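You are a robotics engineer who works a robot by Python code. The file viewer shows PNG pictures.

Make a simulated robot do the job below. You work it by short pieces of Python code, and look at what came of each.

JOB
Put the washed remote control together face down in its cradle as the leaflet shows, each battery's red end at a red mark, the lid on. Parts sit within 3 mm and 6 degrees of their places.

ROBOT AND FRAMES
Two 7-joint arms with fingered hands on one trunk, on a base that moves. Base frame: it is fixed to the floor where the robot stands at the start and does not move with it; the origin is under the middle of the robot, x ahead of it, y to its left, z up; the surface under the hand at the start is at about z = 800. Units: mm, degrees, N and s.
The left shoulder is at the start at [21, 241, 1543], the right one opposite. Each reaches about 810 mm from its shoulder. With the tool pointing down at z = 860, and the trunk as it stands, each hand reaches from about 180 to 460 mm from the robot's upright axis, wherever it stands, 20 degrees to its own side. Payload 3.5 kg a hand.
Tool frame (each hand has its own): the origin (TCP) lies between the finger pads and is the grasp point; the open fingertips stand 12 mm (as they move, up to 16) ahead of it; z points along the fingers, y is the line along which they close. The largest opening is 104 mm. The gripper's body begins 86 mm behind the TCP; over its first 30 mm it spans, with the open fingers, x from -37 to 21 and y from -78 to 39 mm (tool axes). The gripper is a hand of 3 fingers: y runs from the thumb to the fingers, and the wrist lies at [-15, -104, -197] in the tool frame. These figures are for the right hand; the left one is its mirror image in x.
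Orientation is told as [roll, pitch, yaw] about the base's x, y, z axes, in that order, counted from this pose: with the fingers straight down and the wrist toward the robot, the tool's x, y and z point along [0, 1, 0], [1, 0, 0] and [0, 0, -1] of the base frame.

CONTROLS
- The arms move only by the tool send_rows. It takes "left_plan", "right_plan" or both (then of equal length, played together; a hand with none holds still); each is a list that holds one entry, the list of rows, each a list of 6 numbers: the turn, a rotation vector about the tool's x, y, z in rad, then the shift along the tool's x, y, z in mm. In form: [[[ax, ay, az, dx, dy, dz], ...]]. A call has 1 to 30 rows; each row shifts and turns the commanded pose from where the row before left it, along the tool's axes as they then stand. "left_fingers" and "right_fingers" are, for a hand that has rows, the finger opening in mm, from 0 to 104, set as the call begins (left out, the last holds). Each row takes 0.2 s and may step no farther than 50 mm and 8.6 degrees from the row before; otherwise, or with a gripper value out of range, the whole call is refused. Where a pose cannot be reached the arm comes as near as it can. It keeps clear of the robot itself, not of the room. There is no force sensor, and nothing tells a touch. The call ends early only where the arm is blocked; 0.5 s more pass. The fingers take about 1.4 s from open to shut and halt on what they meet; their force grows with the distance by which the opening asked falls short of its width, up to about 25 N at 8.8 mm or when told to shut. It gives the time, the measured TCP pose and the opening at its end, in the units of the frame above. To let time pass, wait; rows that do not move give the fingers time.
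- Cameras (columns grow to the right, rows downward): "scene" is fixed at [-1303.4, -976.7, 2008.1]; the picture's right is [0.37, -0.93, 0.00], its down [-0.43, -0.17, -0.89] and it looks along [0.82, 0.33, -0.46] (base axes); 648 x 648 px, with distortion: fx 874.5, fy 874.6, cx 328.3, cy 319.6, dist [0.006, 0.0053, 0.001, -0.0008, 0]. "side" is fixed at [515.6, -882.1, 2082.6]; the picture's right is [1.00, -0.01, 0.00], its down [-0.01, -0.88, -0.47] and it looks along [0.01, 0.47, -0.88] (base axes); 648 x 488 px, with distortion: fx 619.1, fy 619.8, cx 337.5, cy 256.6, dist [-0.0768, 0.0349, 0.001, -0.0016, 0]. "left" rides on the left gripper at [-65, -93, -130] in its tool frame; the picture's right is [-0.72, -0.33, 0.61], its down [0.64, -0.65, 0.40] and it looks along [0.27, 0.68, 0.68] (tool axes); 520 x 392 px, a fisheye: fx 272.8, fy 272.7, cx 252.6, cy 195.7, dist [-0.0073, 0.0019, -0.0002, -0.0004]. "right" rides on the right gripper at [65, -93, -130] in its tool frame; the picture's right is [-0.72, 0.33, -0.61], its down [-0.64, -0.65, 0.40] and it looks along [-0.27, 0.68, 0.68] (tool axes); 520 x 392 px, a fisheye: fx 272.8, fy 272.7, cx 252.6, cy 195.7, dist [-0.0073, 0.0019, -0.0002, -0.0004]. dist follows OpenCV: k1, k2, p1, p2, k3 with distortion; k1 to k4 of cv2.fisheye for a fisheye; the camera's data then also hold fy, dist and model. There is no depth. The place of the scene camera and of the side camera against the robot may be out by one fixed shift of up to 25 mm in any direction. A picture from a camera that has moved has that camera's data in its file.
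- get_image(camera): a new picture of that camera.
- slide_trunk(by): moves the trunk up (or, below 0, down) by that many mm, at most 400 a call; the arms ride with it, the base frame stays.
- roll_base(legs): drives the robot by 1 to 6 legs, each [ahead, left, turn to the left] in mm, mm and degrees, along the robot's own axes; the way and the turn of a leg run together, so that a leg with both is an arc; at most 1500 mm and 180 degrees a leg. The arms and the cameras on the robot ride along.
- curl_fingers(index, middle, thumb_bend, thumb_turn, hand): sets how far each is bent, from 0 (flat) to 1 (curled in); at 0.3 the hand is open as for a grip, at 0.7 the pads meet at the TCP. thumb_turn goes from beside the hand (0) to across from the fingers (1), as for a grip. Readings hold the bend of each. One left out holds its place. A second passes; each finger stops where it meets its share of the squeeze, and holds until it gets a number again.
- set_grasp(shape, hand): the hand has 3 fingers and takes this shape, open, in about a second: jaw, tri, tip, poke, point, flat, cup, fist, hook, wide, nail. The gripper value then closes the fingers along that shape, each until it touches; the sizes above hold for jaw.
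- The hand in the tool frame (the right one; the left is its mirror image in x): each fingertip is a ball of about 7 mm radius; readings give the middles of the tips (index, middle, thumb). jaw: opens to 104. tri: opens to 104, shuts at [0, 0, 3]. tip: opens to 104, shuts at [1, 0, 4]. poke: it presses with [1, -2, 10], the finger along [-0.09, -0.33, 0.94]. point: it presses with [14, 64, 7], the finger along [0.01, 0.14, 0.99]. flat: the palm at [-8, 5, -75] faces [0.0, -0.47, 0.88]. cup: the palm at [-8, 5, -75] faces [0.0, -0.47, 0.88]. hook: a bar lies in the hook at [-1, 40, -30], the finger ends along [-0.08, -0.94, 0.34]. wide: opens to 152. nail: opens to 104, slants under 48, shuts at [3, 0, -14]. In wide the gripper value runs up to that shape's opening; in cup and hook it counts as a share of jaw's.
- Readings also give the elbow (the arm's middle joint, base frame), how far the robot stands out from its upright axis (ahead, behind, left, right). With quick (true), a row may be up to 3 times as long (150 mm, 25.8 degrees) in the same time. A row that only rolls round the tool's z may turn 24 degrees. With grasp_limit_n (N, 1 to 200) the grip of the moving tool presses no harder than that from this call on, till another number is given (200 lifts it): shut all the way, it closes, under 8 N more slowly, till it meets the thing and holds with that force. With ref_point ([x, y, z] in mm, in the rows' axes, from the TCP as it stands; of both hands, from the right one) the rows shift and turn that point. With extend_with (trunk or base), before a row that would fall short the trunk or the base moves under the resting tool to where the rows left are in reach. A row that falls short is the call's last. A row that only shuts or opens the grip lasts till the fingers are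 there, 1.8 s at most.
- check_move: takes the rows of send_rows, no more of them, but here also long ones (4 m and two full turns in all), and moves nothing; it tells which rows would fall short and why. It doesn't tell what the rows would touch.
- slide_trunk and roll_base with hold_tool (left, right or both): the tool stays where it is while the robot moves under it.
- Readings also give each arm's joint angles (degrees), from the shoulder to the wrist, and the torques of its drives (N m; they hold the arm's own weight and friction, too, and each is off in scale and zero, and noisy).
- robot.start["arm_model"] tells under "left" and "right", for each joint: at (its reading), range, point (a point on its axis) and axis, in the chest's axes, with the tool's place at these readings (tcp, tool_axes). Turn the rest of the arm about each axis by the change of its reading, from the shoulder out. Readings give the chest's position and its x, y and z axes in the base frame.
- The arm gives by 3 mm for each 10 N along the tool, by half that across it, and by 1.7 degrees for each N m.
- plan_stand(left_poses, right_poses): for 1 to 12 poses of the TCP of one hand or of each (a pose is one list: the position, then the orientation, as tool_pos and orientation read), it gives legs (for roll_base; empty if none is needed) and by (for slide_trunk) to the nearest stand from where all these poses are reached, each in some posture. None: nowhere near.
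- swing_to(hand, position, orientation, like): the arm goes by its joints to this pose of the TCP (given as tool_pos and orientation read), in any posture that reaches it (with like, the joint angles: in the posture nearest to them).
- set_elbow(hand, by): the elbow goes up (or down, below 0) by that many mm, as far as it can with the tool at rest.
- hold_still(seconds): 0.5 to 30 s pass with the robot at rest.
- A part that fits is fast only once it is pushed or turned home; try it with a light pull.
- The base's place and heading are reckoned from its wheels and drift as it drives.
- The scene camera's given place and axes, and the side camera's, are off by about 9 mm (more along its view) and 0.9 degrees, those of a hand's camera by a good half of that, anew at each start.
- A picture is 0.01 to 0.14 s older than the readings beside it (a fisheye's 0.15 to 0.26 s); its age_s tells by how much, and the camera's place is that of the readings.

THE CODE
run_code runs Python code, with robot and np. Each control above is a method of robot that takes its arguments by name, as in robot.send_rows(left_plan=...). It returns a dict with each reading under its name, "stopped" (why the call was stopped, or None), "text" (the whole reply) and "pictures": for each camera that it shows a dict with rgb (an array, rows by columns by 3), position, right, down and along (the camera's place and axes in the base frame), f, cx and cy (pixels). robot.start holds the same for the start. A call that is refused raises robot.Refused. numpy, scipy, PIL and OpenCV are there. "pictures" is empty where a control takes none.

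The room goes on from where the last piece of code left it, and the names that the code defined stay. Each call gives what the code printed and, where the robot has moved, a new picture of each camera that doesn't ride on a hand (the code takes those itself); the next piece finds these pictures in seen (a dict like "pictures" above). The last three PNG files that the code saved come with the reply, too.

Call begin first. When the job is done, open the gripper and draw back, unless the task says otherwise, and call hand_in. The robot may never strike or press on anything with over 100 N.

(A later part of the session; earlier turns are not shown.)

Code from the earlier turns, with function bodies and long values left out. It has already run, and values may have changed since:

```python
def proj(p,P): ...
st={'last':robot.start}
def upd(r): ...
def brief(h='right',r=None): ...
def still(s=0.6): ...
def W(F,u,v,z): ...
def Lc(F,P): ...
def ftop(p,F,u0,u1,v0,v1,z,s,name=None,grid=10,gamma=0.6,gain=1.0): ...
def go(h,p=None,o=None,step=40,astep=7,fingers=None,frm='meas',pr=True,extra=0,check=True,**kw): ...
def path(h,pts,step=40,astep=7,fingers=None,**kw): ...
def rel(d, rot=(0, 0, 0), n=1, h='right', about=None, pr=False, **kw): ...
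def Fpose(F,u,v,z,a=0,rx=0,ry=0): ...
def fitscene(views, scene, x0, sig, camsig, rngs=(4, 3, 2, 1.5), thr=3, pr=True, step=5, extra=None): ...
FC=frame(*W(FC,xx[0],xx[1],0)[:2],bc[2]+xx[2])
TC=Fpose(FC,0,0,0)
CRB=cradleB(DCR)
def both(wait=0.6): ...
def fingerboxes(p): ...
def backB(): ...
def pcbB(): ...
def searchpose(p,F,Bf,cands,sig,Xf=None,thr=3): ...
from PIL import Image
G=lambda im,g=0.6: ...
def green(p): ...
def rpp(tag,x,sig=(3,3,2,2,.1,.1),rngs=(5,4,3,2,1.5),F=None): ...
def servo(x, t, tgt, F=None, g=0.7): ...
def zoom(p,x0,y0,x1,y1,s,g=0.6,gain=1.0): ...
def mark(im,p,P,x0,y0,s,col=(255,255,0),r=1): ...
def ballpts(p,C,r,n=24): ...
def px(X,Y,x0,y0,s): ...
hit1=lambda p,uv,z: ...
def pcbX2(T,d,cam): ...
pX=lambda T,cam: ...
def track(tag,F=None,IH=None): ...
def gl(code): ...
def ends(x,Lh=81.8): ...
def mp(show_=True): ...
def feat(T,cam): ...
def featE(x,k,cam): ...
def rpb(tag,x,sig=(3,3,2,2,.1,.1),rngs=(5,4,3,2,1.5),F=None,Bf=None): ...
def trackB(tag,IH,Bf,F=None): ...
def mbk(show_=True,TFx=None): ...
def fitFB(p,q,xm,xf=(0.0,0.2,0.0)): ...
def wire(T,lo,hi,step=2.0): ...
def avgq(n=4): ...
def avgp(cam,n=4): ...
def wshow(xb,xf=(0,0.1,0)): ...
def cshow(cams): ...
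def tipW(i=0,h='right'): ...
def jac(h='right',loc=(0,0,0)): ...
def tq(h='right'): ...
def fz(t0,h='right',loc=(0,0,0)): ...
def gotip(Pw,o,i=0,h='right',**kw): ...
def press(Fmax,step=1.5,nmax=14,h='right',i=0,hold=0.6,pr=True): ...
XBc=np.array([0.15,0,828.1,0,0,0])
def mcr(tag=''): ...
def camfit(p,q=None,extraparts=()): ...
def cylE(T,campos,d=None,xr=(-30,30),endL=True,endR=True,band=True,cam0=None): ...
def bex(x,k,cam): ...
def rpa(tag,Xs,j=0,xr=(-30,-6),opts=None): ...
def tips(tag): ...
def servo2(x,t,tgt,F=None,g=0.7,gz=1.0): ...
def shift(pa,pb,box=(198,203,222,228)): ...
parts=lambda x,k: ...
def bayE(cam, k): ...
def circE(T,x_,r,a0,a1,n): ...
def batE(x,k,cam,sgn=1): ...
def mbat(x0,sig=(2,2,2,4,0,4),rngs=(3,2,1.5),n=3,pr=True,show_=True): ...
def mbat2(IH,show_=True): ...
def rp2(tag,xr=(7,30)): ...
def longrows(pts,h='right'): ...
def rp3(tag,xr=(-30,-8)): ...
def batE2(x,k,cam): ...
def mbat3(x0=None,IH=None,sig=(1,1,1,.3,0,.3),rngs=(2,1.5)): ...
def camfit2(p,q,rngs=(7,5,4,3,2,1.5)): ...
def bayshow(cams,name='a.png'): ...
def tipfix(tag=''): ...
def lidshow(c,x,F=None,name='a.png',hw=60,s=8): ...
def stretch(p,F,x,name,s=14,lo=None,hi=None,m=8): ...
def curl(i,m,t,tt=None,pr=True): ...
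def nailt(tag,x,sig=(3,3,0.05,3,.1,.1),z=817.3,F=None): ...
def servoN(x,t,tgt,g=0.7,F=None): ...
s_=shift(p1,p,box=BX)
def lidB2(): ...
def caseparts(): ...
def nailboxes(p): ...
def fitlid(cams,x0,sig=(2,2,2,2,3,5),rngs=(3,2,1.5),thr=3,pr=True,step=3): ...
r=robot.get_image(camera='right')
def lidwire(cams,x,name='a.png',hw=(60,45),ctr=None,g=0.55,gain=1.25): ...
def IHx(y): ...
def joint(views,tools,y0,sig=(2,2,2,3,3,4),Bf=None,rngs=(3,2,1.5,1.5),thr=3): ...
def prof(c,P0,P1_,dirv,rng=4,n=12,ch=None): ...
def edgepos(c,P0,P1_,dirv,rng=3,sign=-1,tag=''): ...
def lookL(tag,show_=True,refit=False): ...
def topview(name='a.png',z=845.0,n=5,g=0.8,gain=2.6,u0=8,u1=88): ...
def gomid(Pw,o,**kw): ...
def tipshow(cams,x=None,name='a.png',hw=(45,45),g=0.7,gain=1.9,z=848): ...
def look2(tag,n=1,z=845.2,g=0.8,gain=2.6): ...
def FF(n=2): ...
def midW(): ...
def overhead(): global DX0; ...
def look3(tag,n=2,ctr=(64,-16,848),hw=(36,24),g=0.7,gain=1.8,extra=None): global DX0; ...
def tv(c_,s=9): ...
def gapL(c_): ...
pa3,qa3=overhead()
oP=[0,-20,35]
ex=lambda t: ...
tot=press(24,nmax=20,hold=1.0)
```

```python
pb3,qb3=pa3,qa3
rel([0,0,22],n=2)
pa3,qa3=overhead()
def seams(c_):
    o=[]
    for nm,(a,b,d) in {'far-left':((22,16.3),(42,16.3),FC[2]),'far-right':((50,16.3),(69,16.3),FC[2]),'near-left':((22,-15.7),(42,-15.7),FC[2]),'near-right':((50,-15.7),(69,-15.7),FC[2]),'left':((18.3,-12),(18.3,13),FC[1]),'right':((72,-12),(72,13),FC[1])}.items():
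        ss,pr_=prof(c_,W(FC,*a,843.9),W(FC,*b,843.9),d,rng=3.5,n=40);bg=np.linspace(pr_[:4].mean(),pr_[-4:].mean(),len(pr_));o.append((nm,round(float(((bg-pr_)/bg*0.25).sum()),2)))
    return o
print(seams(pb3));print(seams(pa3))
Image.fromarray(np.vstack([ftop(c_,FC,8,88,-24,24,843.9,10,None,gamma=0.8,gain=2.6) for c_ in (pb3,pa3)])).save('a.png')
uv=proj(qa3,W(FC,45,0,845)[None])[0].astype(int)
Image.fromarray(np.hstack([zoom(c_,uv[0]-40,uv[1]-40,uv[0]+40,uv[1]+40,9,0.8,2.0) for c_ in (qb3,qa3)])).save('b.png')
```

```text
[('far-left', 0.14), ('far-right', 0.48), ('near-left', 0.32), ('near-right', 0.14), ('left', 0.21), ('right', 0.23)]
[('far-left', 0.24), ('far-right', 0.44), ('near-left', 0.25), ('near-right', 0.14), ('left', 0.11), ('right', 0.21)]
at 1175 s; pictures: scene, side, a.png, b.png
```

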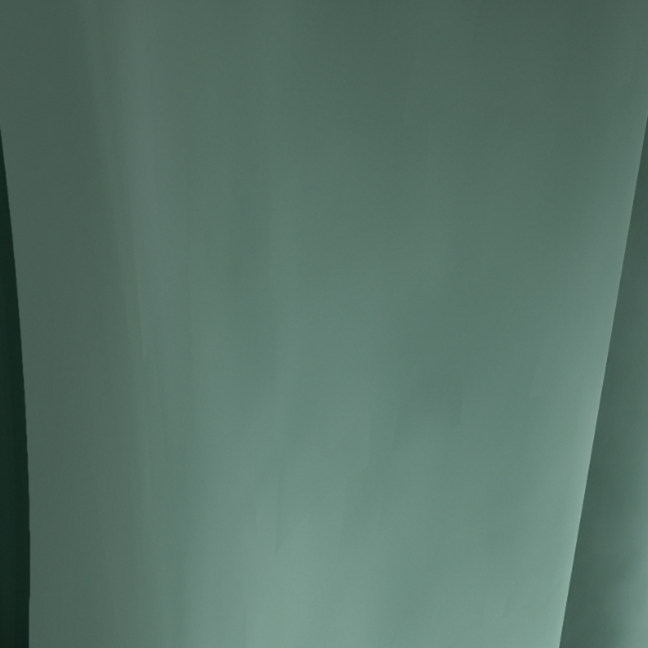

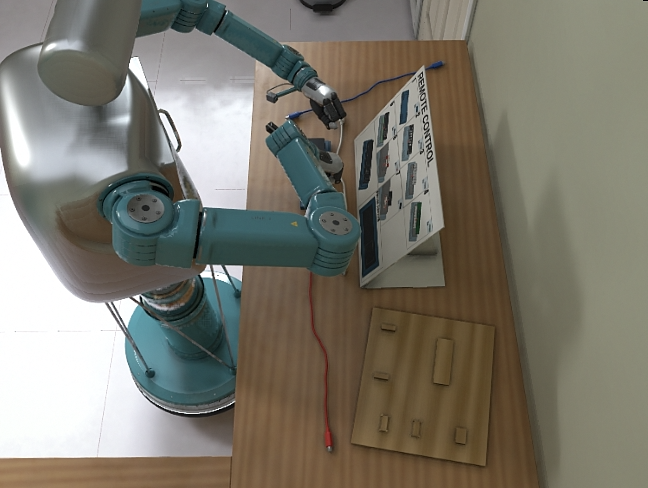

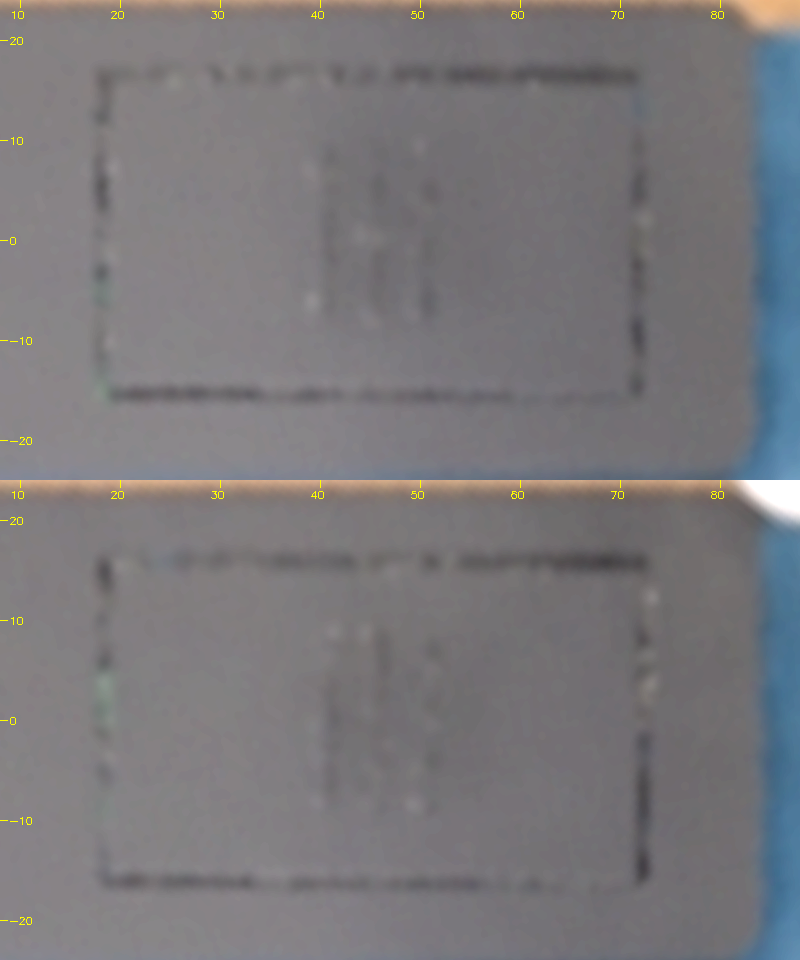

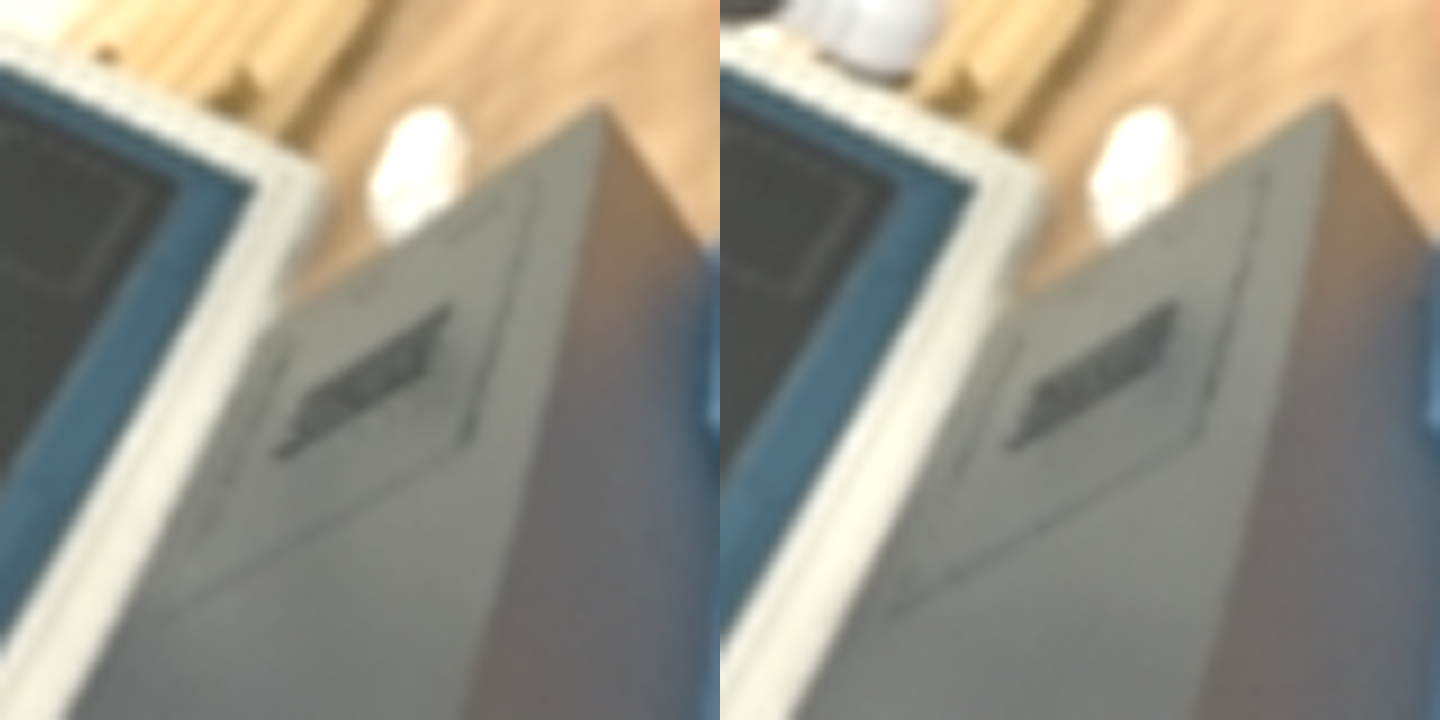

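```python
gotip(W(FC,34,-0.5,872),oP,step=12,astep=4,pr=False);still(0.5)
for u_ in (31.5,61):
    gotip(W(FC,u_+0.8,-1.0,858),oP,step=6,pr=False);still(0.6)
    rel([0,0,-4.5],n=2);still(0.5);print('at',Lc(FC,tipW()))
    t00=tq('right');tot=press(23,nmax=20,hold=1.0,pr=False);print(u_,'travel',tot,'F',np.round(fz(t00,'right',(2,0,3)),1),Lc(FC,tipW()))
    rel([0,0,tot+5],n=4);still(0.5)
rel([0,0,20],n=2)
pc3,qc3=pa3,qa3
pa3,qa3=overhead()
print(seams(pc3));print(seams(pa3))
Image.fromarray(np.vstack([ftop(c_,FC,8,88,-24,24,843.9,10,None,gamma=0.8,gain=2.6) for c_ in (pc3,pa3)])).save('a.png')
```

```text
at [ 33.88  -0.9  853.94]
31.5 travel 19.5 F [ 5.3 -1.  22.6] [ 32.34  -4.25 850.18]
at [ 59.69   0.51 853.08]
61 travel 19.5 F [-2.  -6.3 23.4] [ 59.34   1.75 849.29]
[('far-left', 0.24), ('far-right', 0.44), ('near-left', 0.25), ('near-right', 0.14), ('left', 0.11), ('right', 0.21)]
[('far-left', 0.22), ('far-right', 0.42), ('near-left', 0.25), ('near-right', 0.1), ('left', 0.11), ('right', 0.29)]
at 1210 s; pictures: scene, side, b.png, a.png
```

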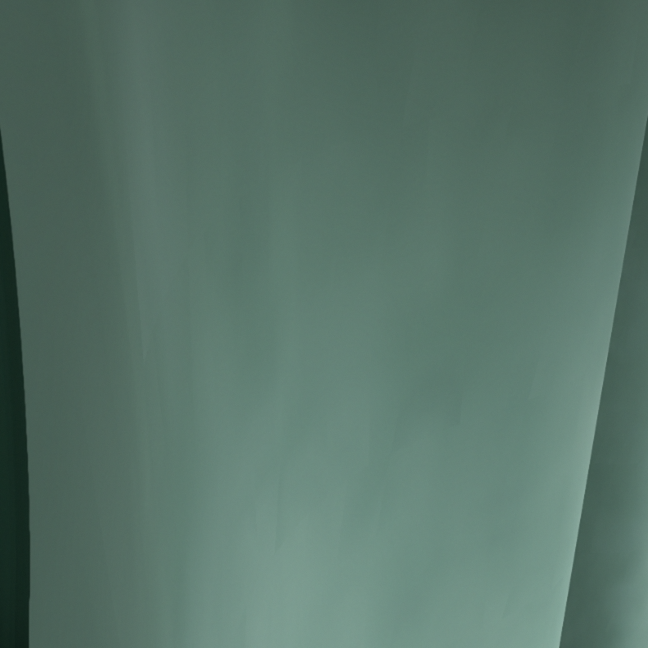

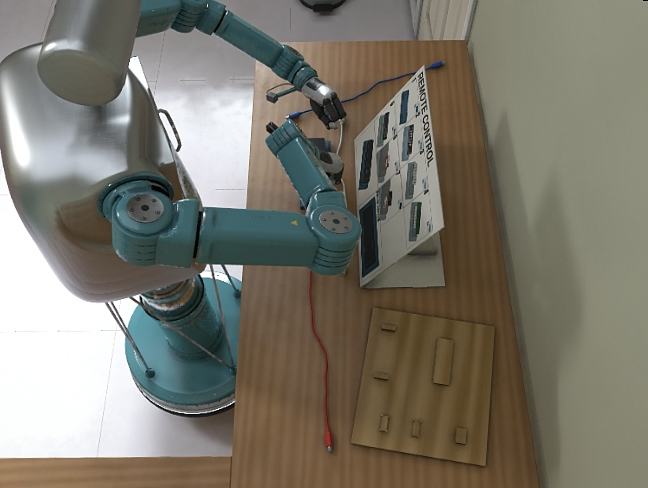

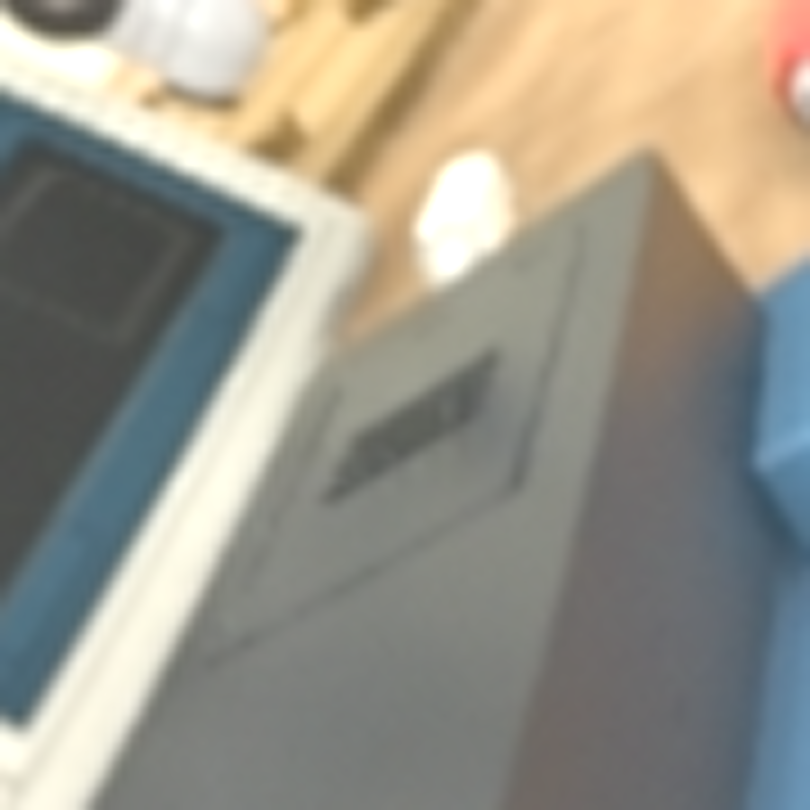

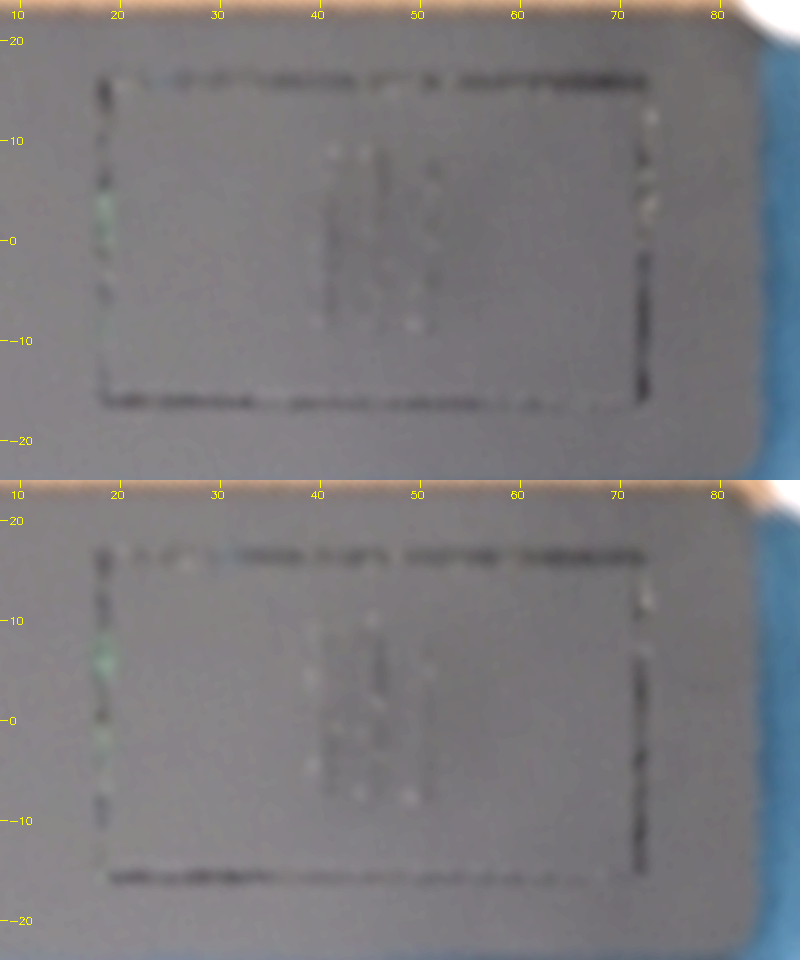

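```python
gotip(W(FC,62,-5,872),oP,step=12,astep=4,pr=False);still(0.5)
gotip(W(FC,63,-6,858),oP,step=6,pr=False);still(0.6)
rel([0,0,-4.5],n=2);still(0.5)
t00=tq('right');tot=press(4.5,nmax=7,hold=0,pr=True)
for k in range(4):
    rel(2.5*FC[2]+np.array([0,0,-0.3]),n=2);print(Lc(FC,tipW()),np.round(fz(t00,'right',(2,0,3)),1))
rel([2,0,14],n=1);rel([0,0,18],n=2)
pd3=pa3
pa3,qa3=overhead()
print(seams(pd3));print(seams(pa3))
Image.fromarray(np.vstack([ftop(c_,FC,8,88,-24,24,843.9,10,None,gamma=0.8,gain=2.6) for c_ in (pd3,pa3)])).save('a.png')
```

```text
1.5 tip [ 60.89  -6.56 851.47] F [-0.5 -2.9  2.3] [2.2, -1.9, 2.2]
3.0 tip [ 62.29  -6.97 850.07] F [ 0.1 -1.3  0.7] [2.2, -1.9, 2.2]
4.5 tip [ 61.79  -6.06 848.67] F [-0.4 -2.7  2.5] [2.2, -1.9, 2.2]
6.0 tip [ 61.59  -6.06 848.37] F [-1.1 -4.2  6.3] [2.2, -1.9, 2.2]
[ 62.16  -6.12 847.95] [-2.8  0.7  2.8]
[ 59.84  -1.25 847.19] [-2.3 -1.5  3.9]
[ 58.35   2.88 848.5 ] [-1.9  3.7  2.4]
[ 60.79   2.68 847.93] [-2.7  5.2  1.9]
[('far-left', 0.22), ('far-right', 0.42), ('near-left', 0.25), ('near-right', 0.1), ('left', 0.11), ('right', 0.29)]
[('far-left', 0.15), ('far-right', 0.46), ('near-left', 0.27), ('near-right', 0.09), ('left', 0.09), ('right', 0.27)]
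at 1226 s; pictures: scene, side, b.png, a.png
```

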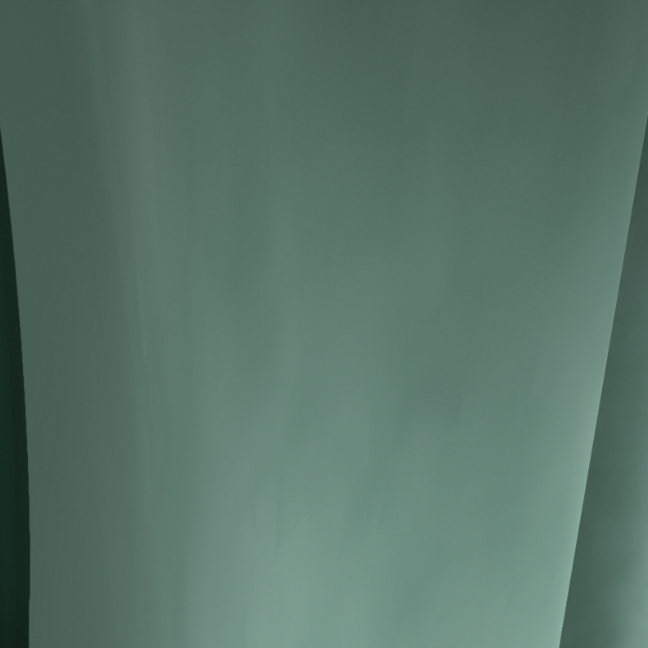

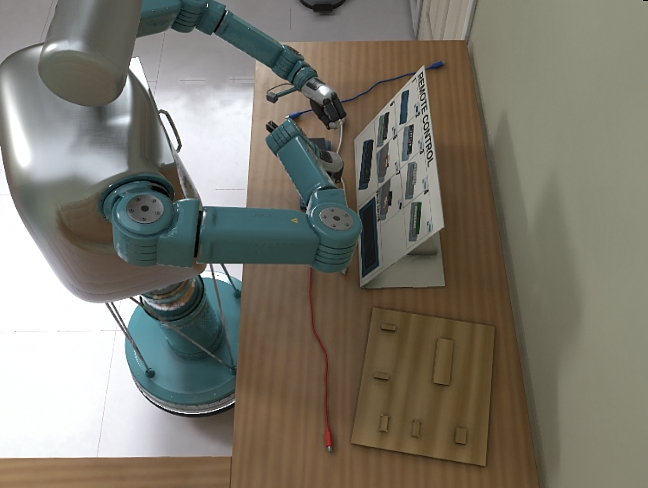

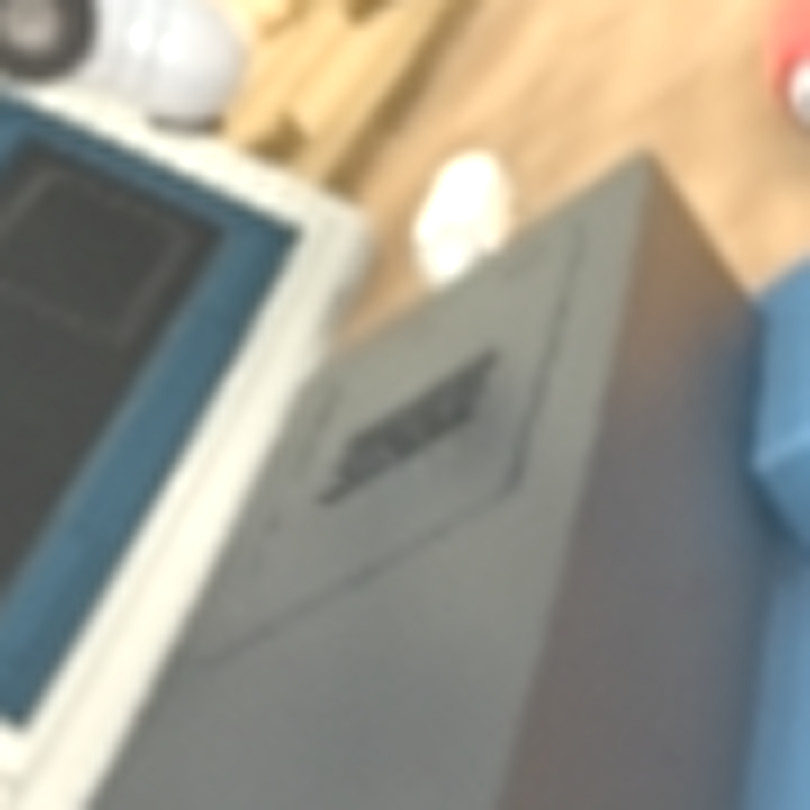

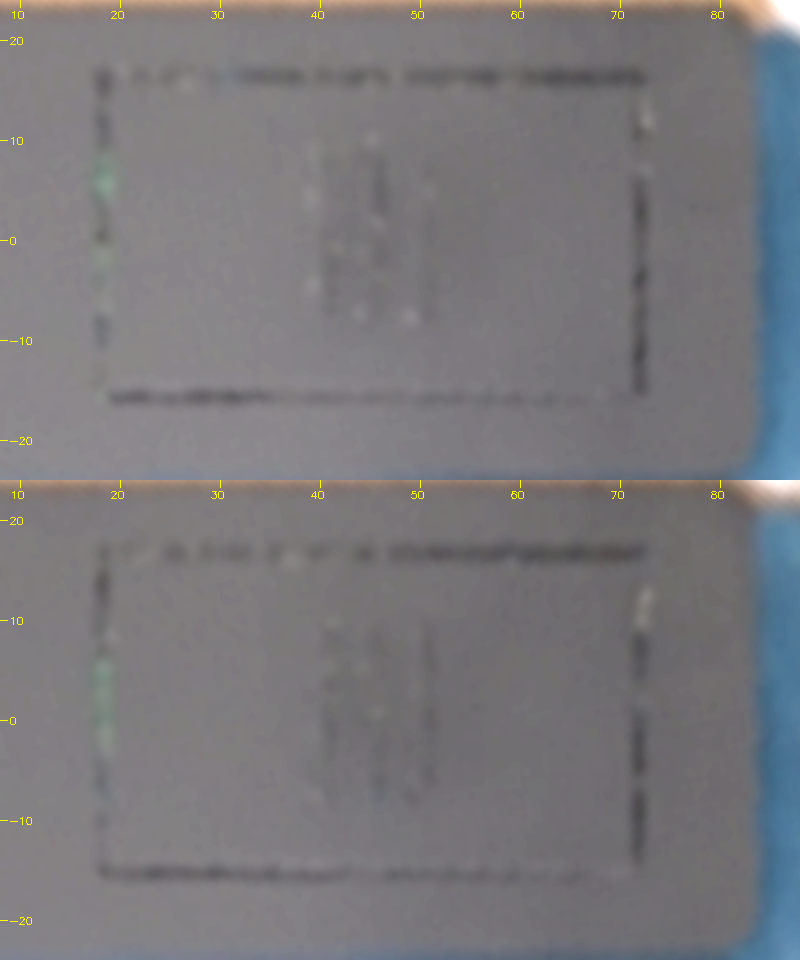

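```python
go('right',[440,-70,920],[0,0,10],step=20,astep=4);still(0.6)
p,q=both();DX0=[np.zeros(3)];cams=camfit2(p,q)
x,cc=fitscene(cams,lambda x,k:[(TC,CRB),(Fpose(FC,*x),backB()),fingerboxes(cams[0])],np.array(list(XBc)+[0]*(6-len(XBc)),float),(2,2,2,2,2,2),[(0.05,0.5),(0.05,0.5)],rngs=(3,2,1.5))
pz=avgp(cams[0],4)
Image.fromarray(zoom(pz,20,20,340,340,3,0.65,1.3)).save('a.png')
Image.fromarray(zoom(dict(cams[1],rgb=avgq(4)['rgb']),230,80,520,392,3,0.65,1.2)).save('b.png')
```

```text
right t 1227.2 pos [441.3, -71.6, 919.3] ori [0.2, 0.0, 10.0] w 0.0 stopped None
fit [ -0.6    0.77 828.17   0.33  -0.94   0.11] sd [0.15 0.16 0.17 0.13 0.37 0.1 ] n 265 med 0.1
at 1228 s; pictures: scene, side, a.png, b.png
```

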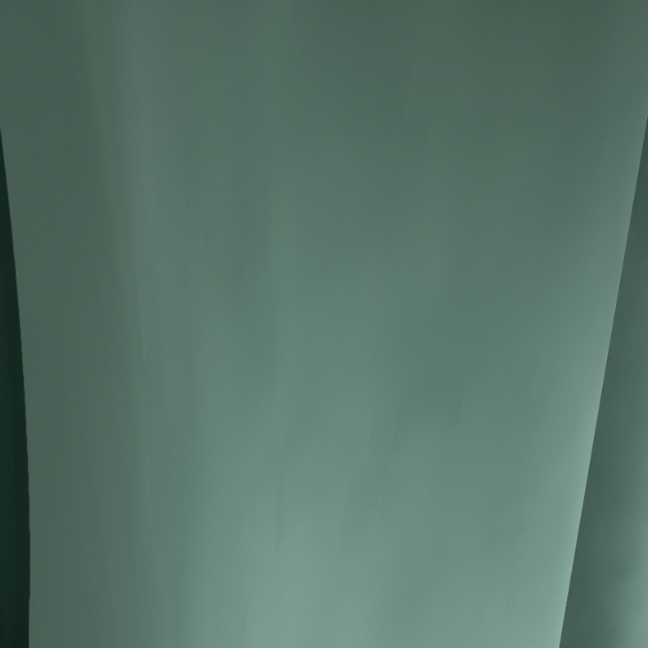

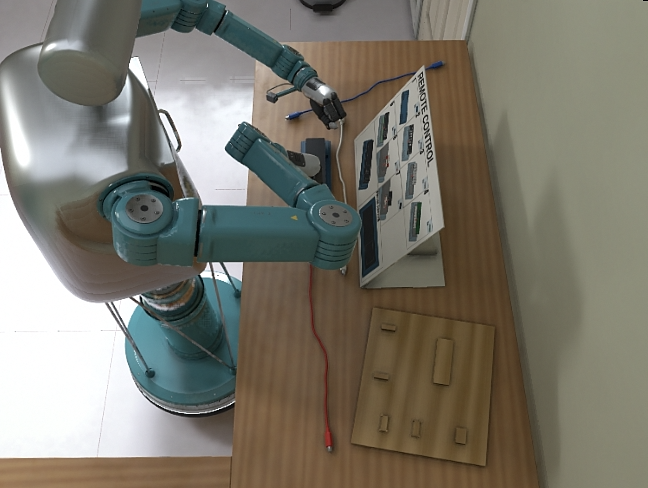

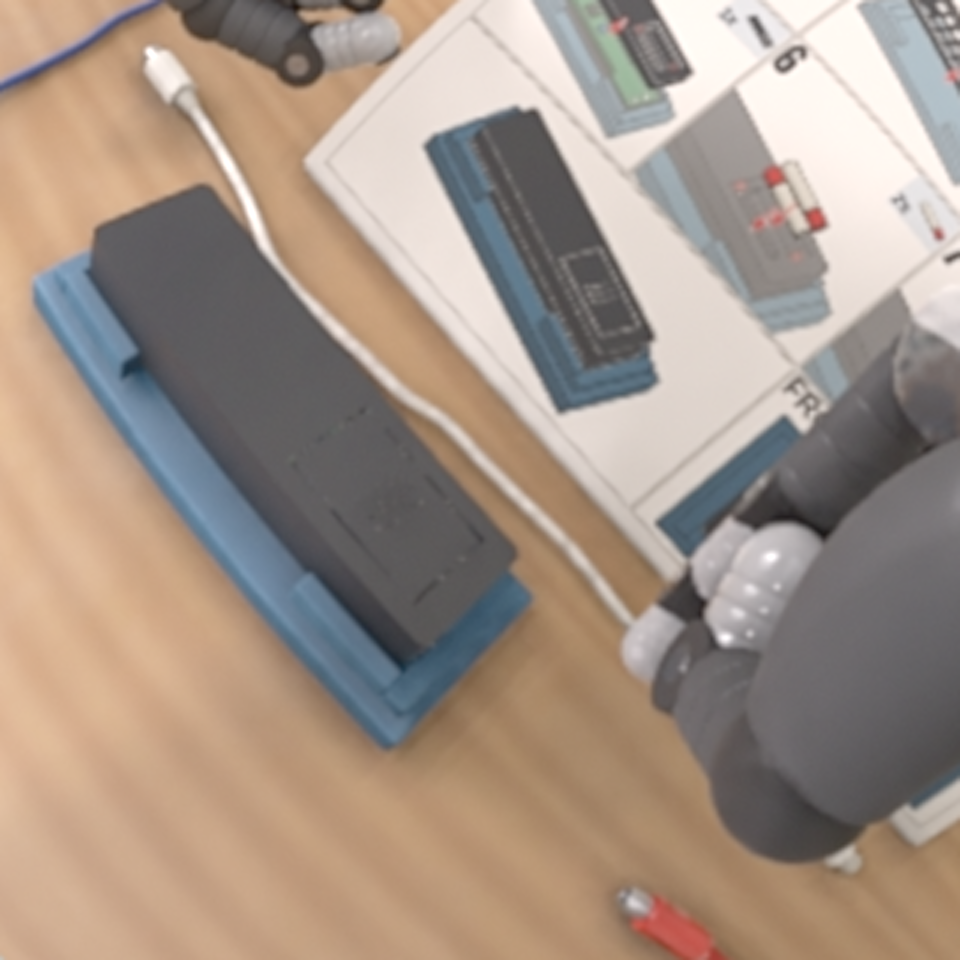

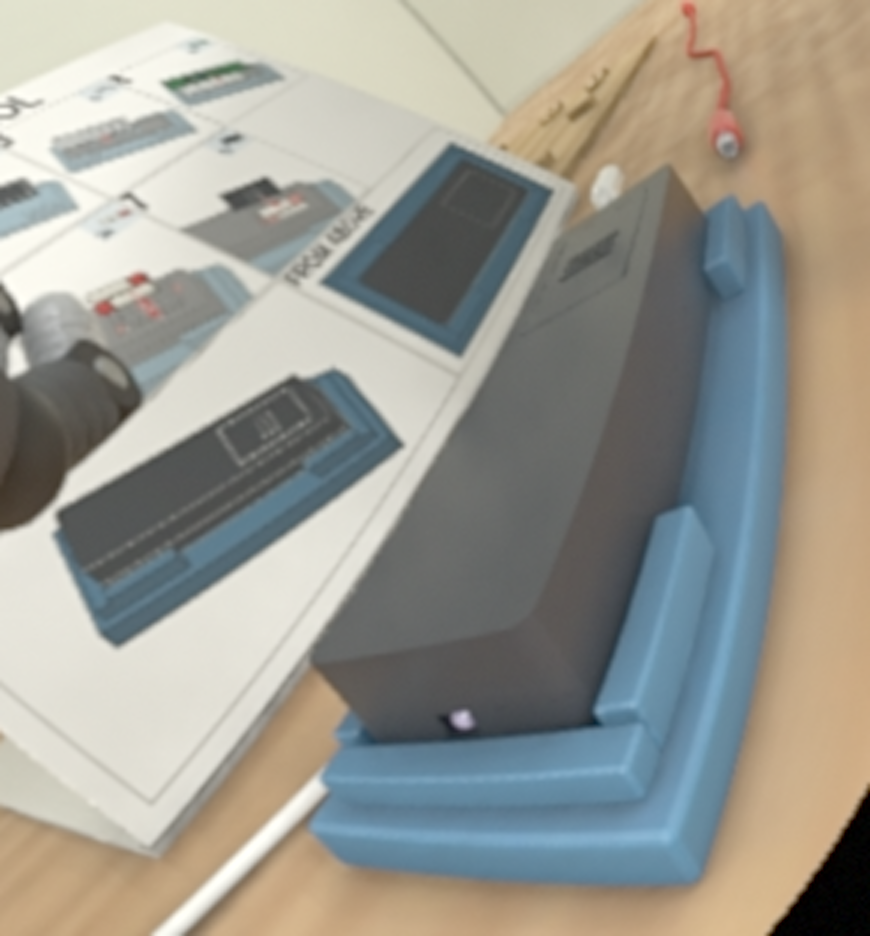

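```python
go('right',[430,-270,970],[0,0,0],step=25,astep=4)
upd(robot.set_grasp(shape='jaw',hand='right'));still(1.0)
go('left',[490,150,940],[0,-48,-48],step=15)
go('left',[440,260,980],[0,-35,-35],step=20,astep=4)
upd(robot.set_grasp(shape='jaw',hand='left'));still(1.5)
r=st['last'];print(r['left_tool_pos'],r['left_width'],r['right_tool_pos'],r['right_width'])
s_=robot.get_image(camera='side')['pictures']['side']
Image.fromarray(zoom(s_,230,30,530,480,3,0.8,1.1)).save('a.png')
```

```text
Traceback (most recent call last):
  File "code259", line 2, in <module>
    go('right',[430,-270,970],[0,0,0],step=25,astep=4)
    ~~^^^^^^^^^^^^^^^^^^^^^^^^^^^^^^^^^^^^^^^^^^^^^^^^
  File "code19", line 9, in go
    if 'every row is in reach' not in c['text']: raise RuntimeError(c['text'])
                                                 ^^^^^^^^^^^^^^^^^^^^^^^^^^^^^
RuntimeError: right hand would fall short: row 5, 6, 7, 8, 9 (row 5: joint 4 at its end (1 is at the shoulder); short by 19.0 mm and 1.0 degrees; the last pose is in reach with the trunk moved by 100.0 mm; with extend_with the robot looks for a place from which the rows are in reach)
right fingertips at the last pose, as now bent (base frame): [[430.0, -267.0, 968.0], [426.0, -277.0, 1018.0], [426.0, -262.0, 1012.0]]
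at 1228 s; pictures: scene, side
```

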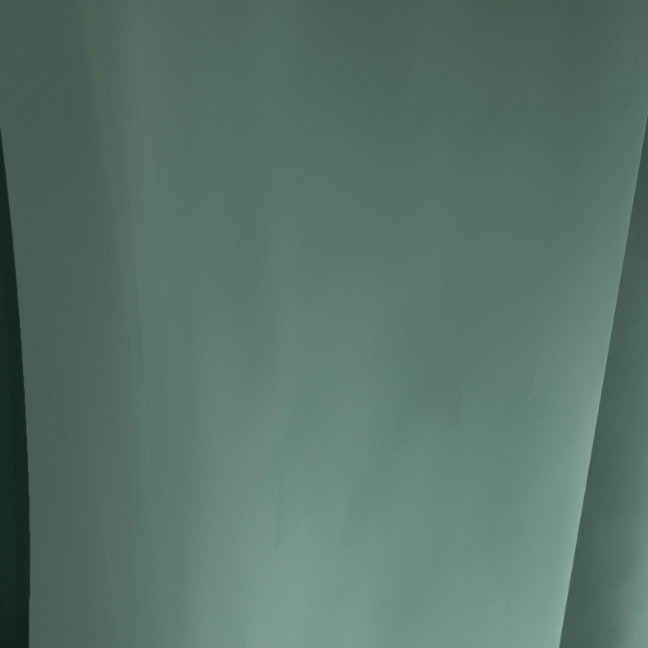

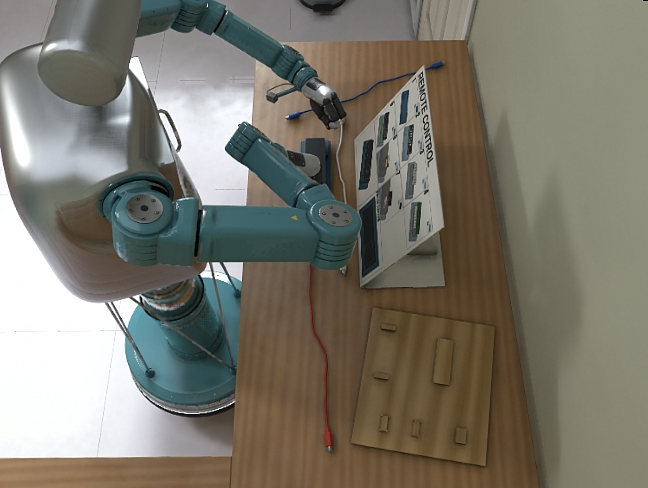

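```python
path('right',[([500,-230,915],[0,0,0]),([520,-400,930],[0,0,0])],step=25,astep=4)
upd(robot.set_grasp(shape='jaw',hand='right'));still(1.0)
go('left',[490,150,940],[0,-48,-48],step=15)
go('left',[440,260,980],[0,-35,-35],step=20,astep=4)
upd(robot.set_grasp(shape='jaw',hand='left'));still(1.5)
r=st['last'];print(r['left_tool_pos'],r['left_width'],r['right_tool_pos'],r['right_width'])
s_=robot.get_image(camera='side')['pictures']['side']
Image.fromarray(zoom(s_,230,30,530,480,3,0.8,1.1)).save('a.png')
```

```text
Traceback (most recent call last):
  File "code260", line 2, in <module>
    path('right',[([500,-230,915],[0,0,0]),([520,-400,930],[0,0,0])],step=25,astep=4)
    ~~~~^^^^^^^^^^^^^^^^^^^^^^^^^^^^^^^^^^^^^^^^^^^^^^^^^^^^^^^^^^^^^^^^^^^^^^^^^^^^^
  File "code30", line 8, in path
    if 'every row is in reach' not in c['text']: raise RuntimeError(c['text'])
                                                 ^^^^^^^^^^^^^^^^^^^^^^^^^^^^^
RuntimeError: right hand would fall short: row 10, 11 (row 10: joint 4 at its end (1 is at the shoulder); short by 11.0 mm and 0.0 degrees; another posture of the arm reaches the last pose; with extend_with the robot looks for a place from which the rows are in reach)
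right fingertips at the last pose, as now bent (base frame): [[520.0, -397.0, 928.0], [516.0, -408.0, 978.0], [516.0, -393.0, 972.0]]
at 1228 s; pictures: scene, side
```

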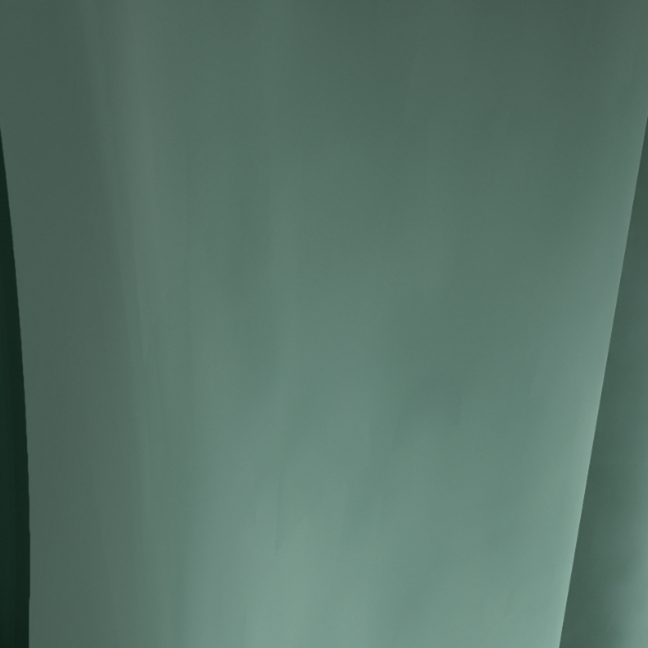

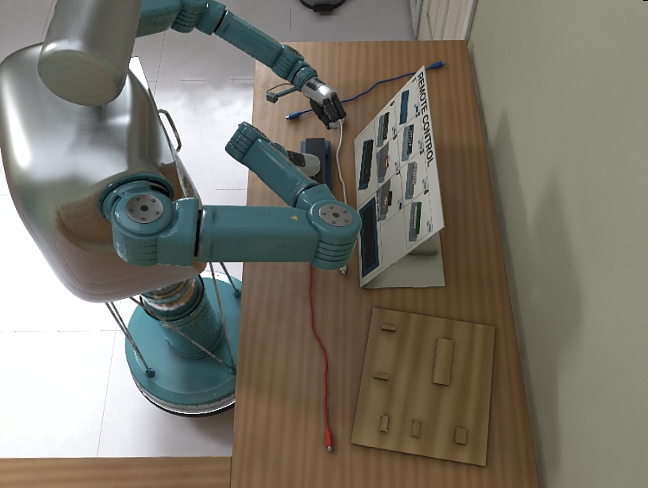

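```python
path('right',[([480,-130,890],[0,0,3]),([510,-250,880],[0,0,0]),([540,-420,880],[0,0,-3])],step=25,astep=4)
go('left',[490,150,940],[0,-48,-48],step=15)
go('left',[450,240,950],[0,-40,-40],step=20,astep=4)
r=upd(robot.slide_trunk(by=120));print(r['stopped'])
upd(robot.set_grasp(shape='jaw',hand='right'));upd(robot.set_grasp(shape='jaw',hand='left'));still(1.5)
r=st['last'];print(r['left_tool_pos'],r['left_width'],r['right_tool_pos'],r['right_width'])
s_=robot.get_image(camera='side')['pictures']['side']
Image.fromarray(zoom(s_,230,30,530,480,3,0.8,1.1)).save('a.png')
```

```text
right t 1232.0 pos [537.6, -421.0, 882.8] ori [0.2, -0.1, -3.1] w 0.0 stopped None
left t 1233.4 pos [490.4, 149.7, 939.9] ori [0.3, -47.9, -48.2] w 0.2 stopped None
left t 1234.7 pos [448.7, 239.3, 949.8] ori [-0.4, -40.1, -39.5] w 0.2 stopped None
None
[448.8, 239.9, 1071.2] 103.8 [539.5, -419.4, 1001.5] 98.8
at 1240 s; pictures: scene, side, a.png
```

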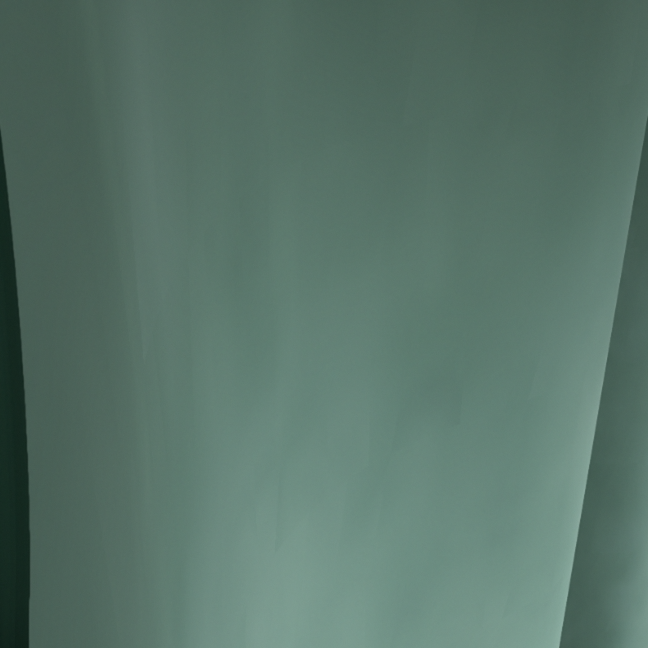

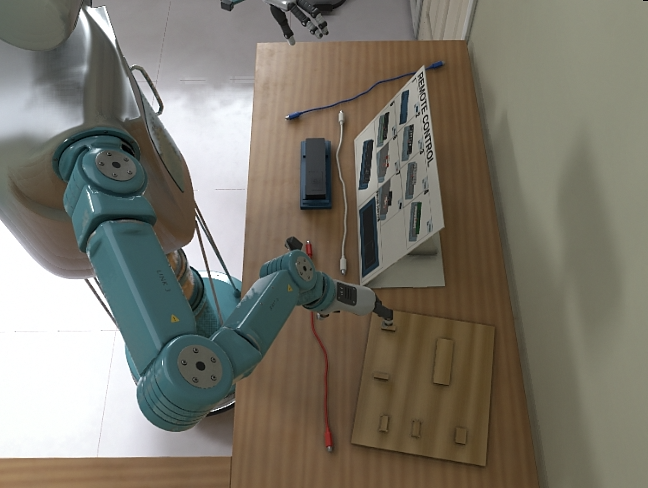

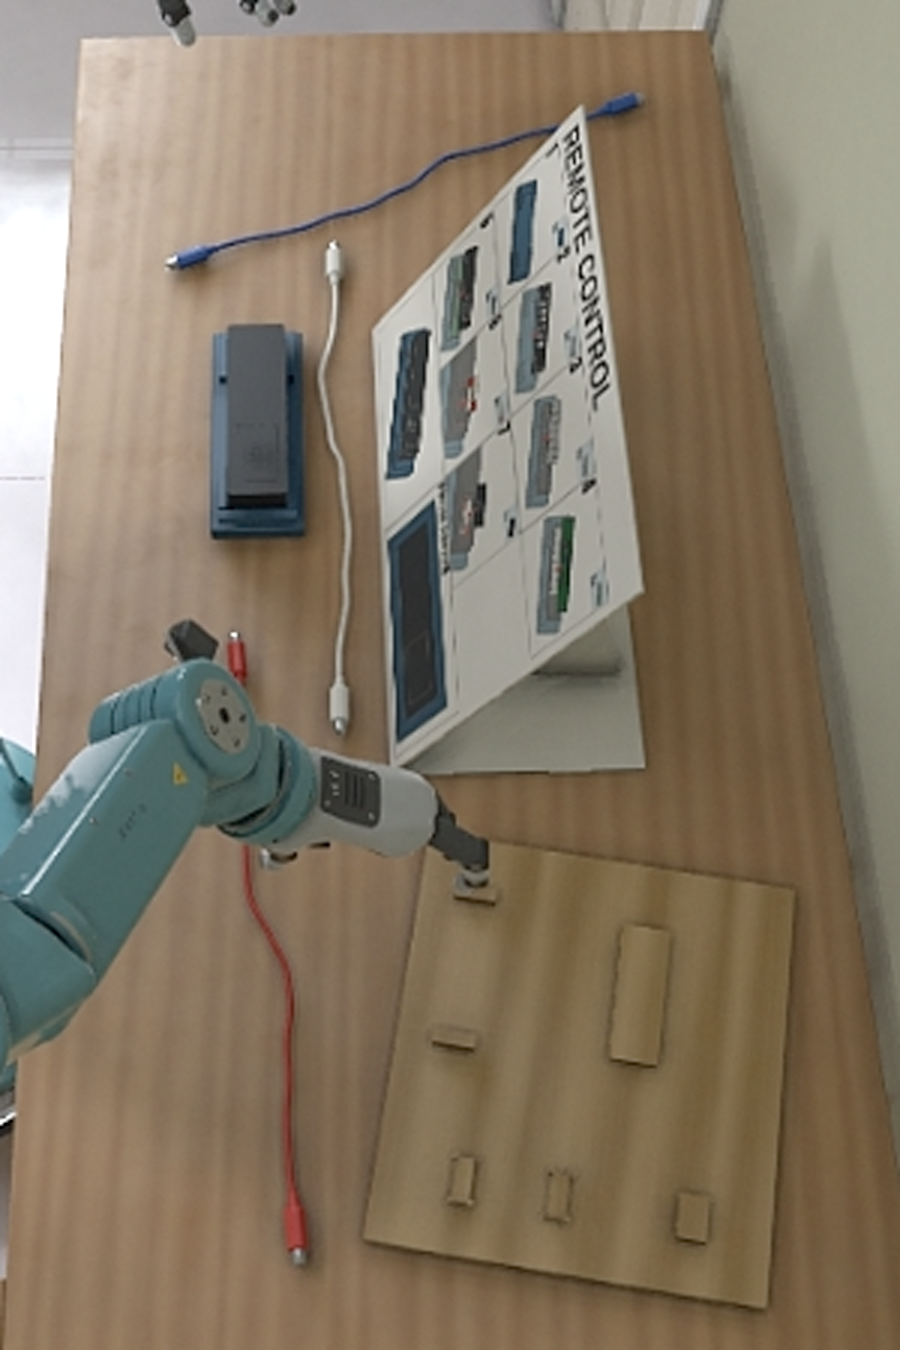

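Request:
hand_in()

```text
Handed in.
```

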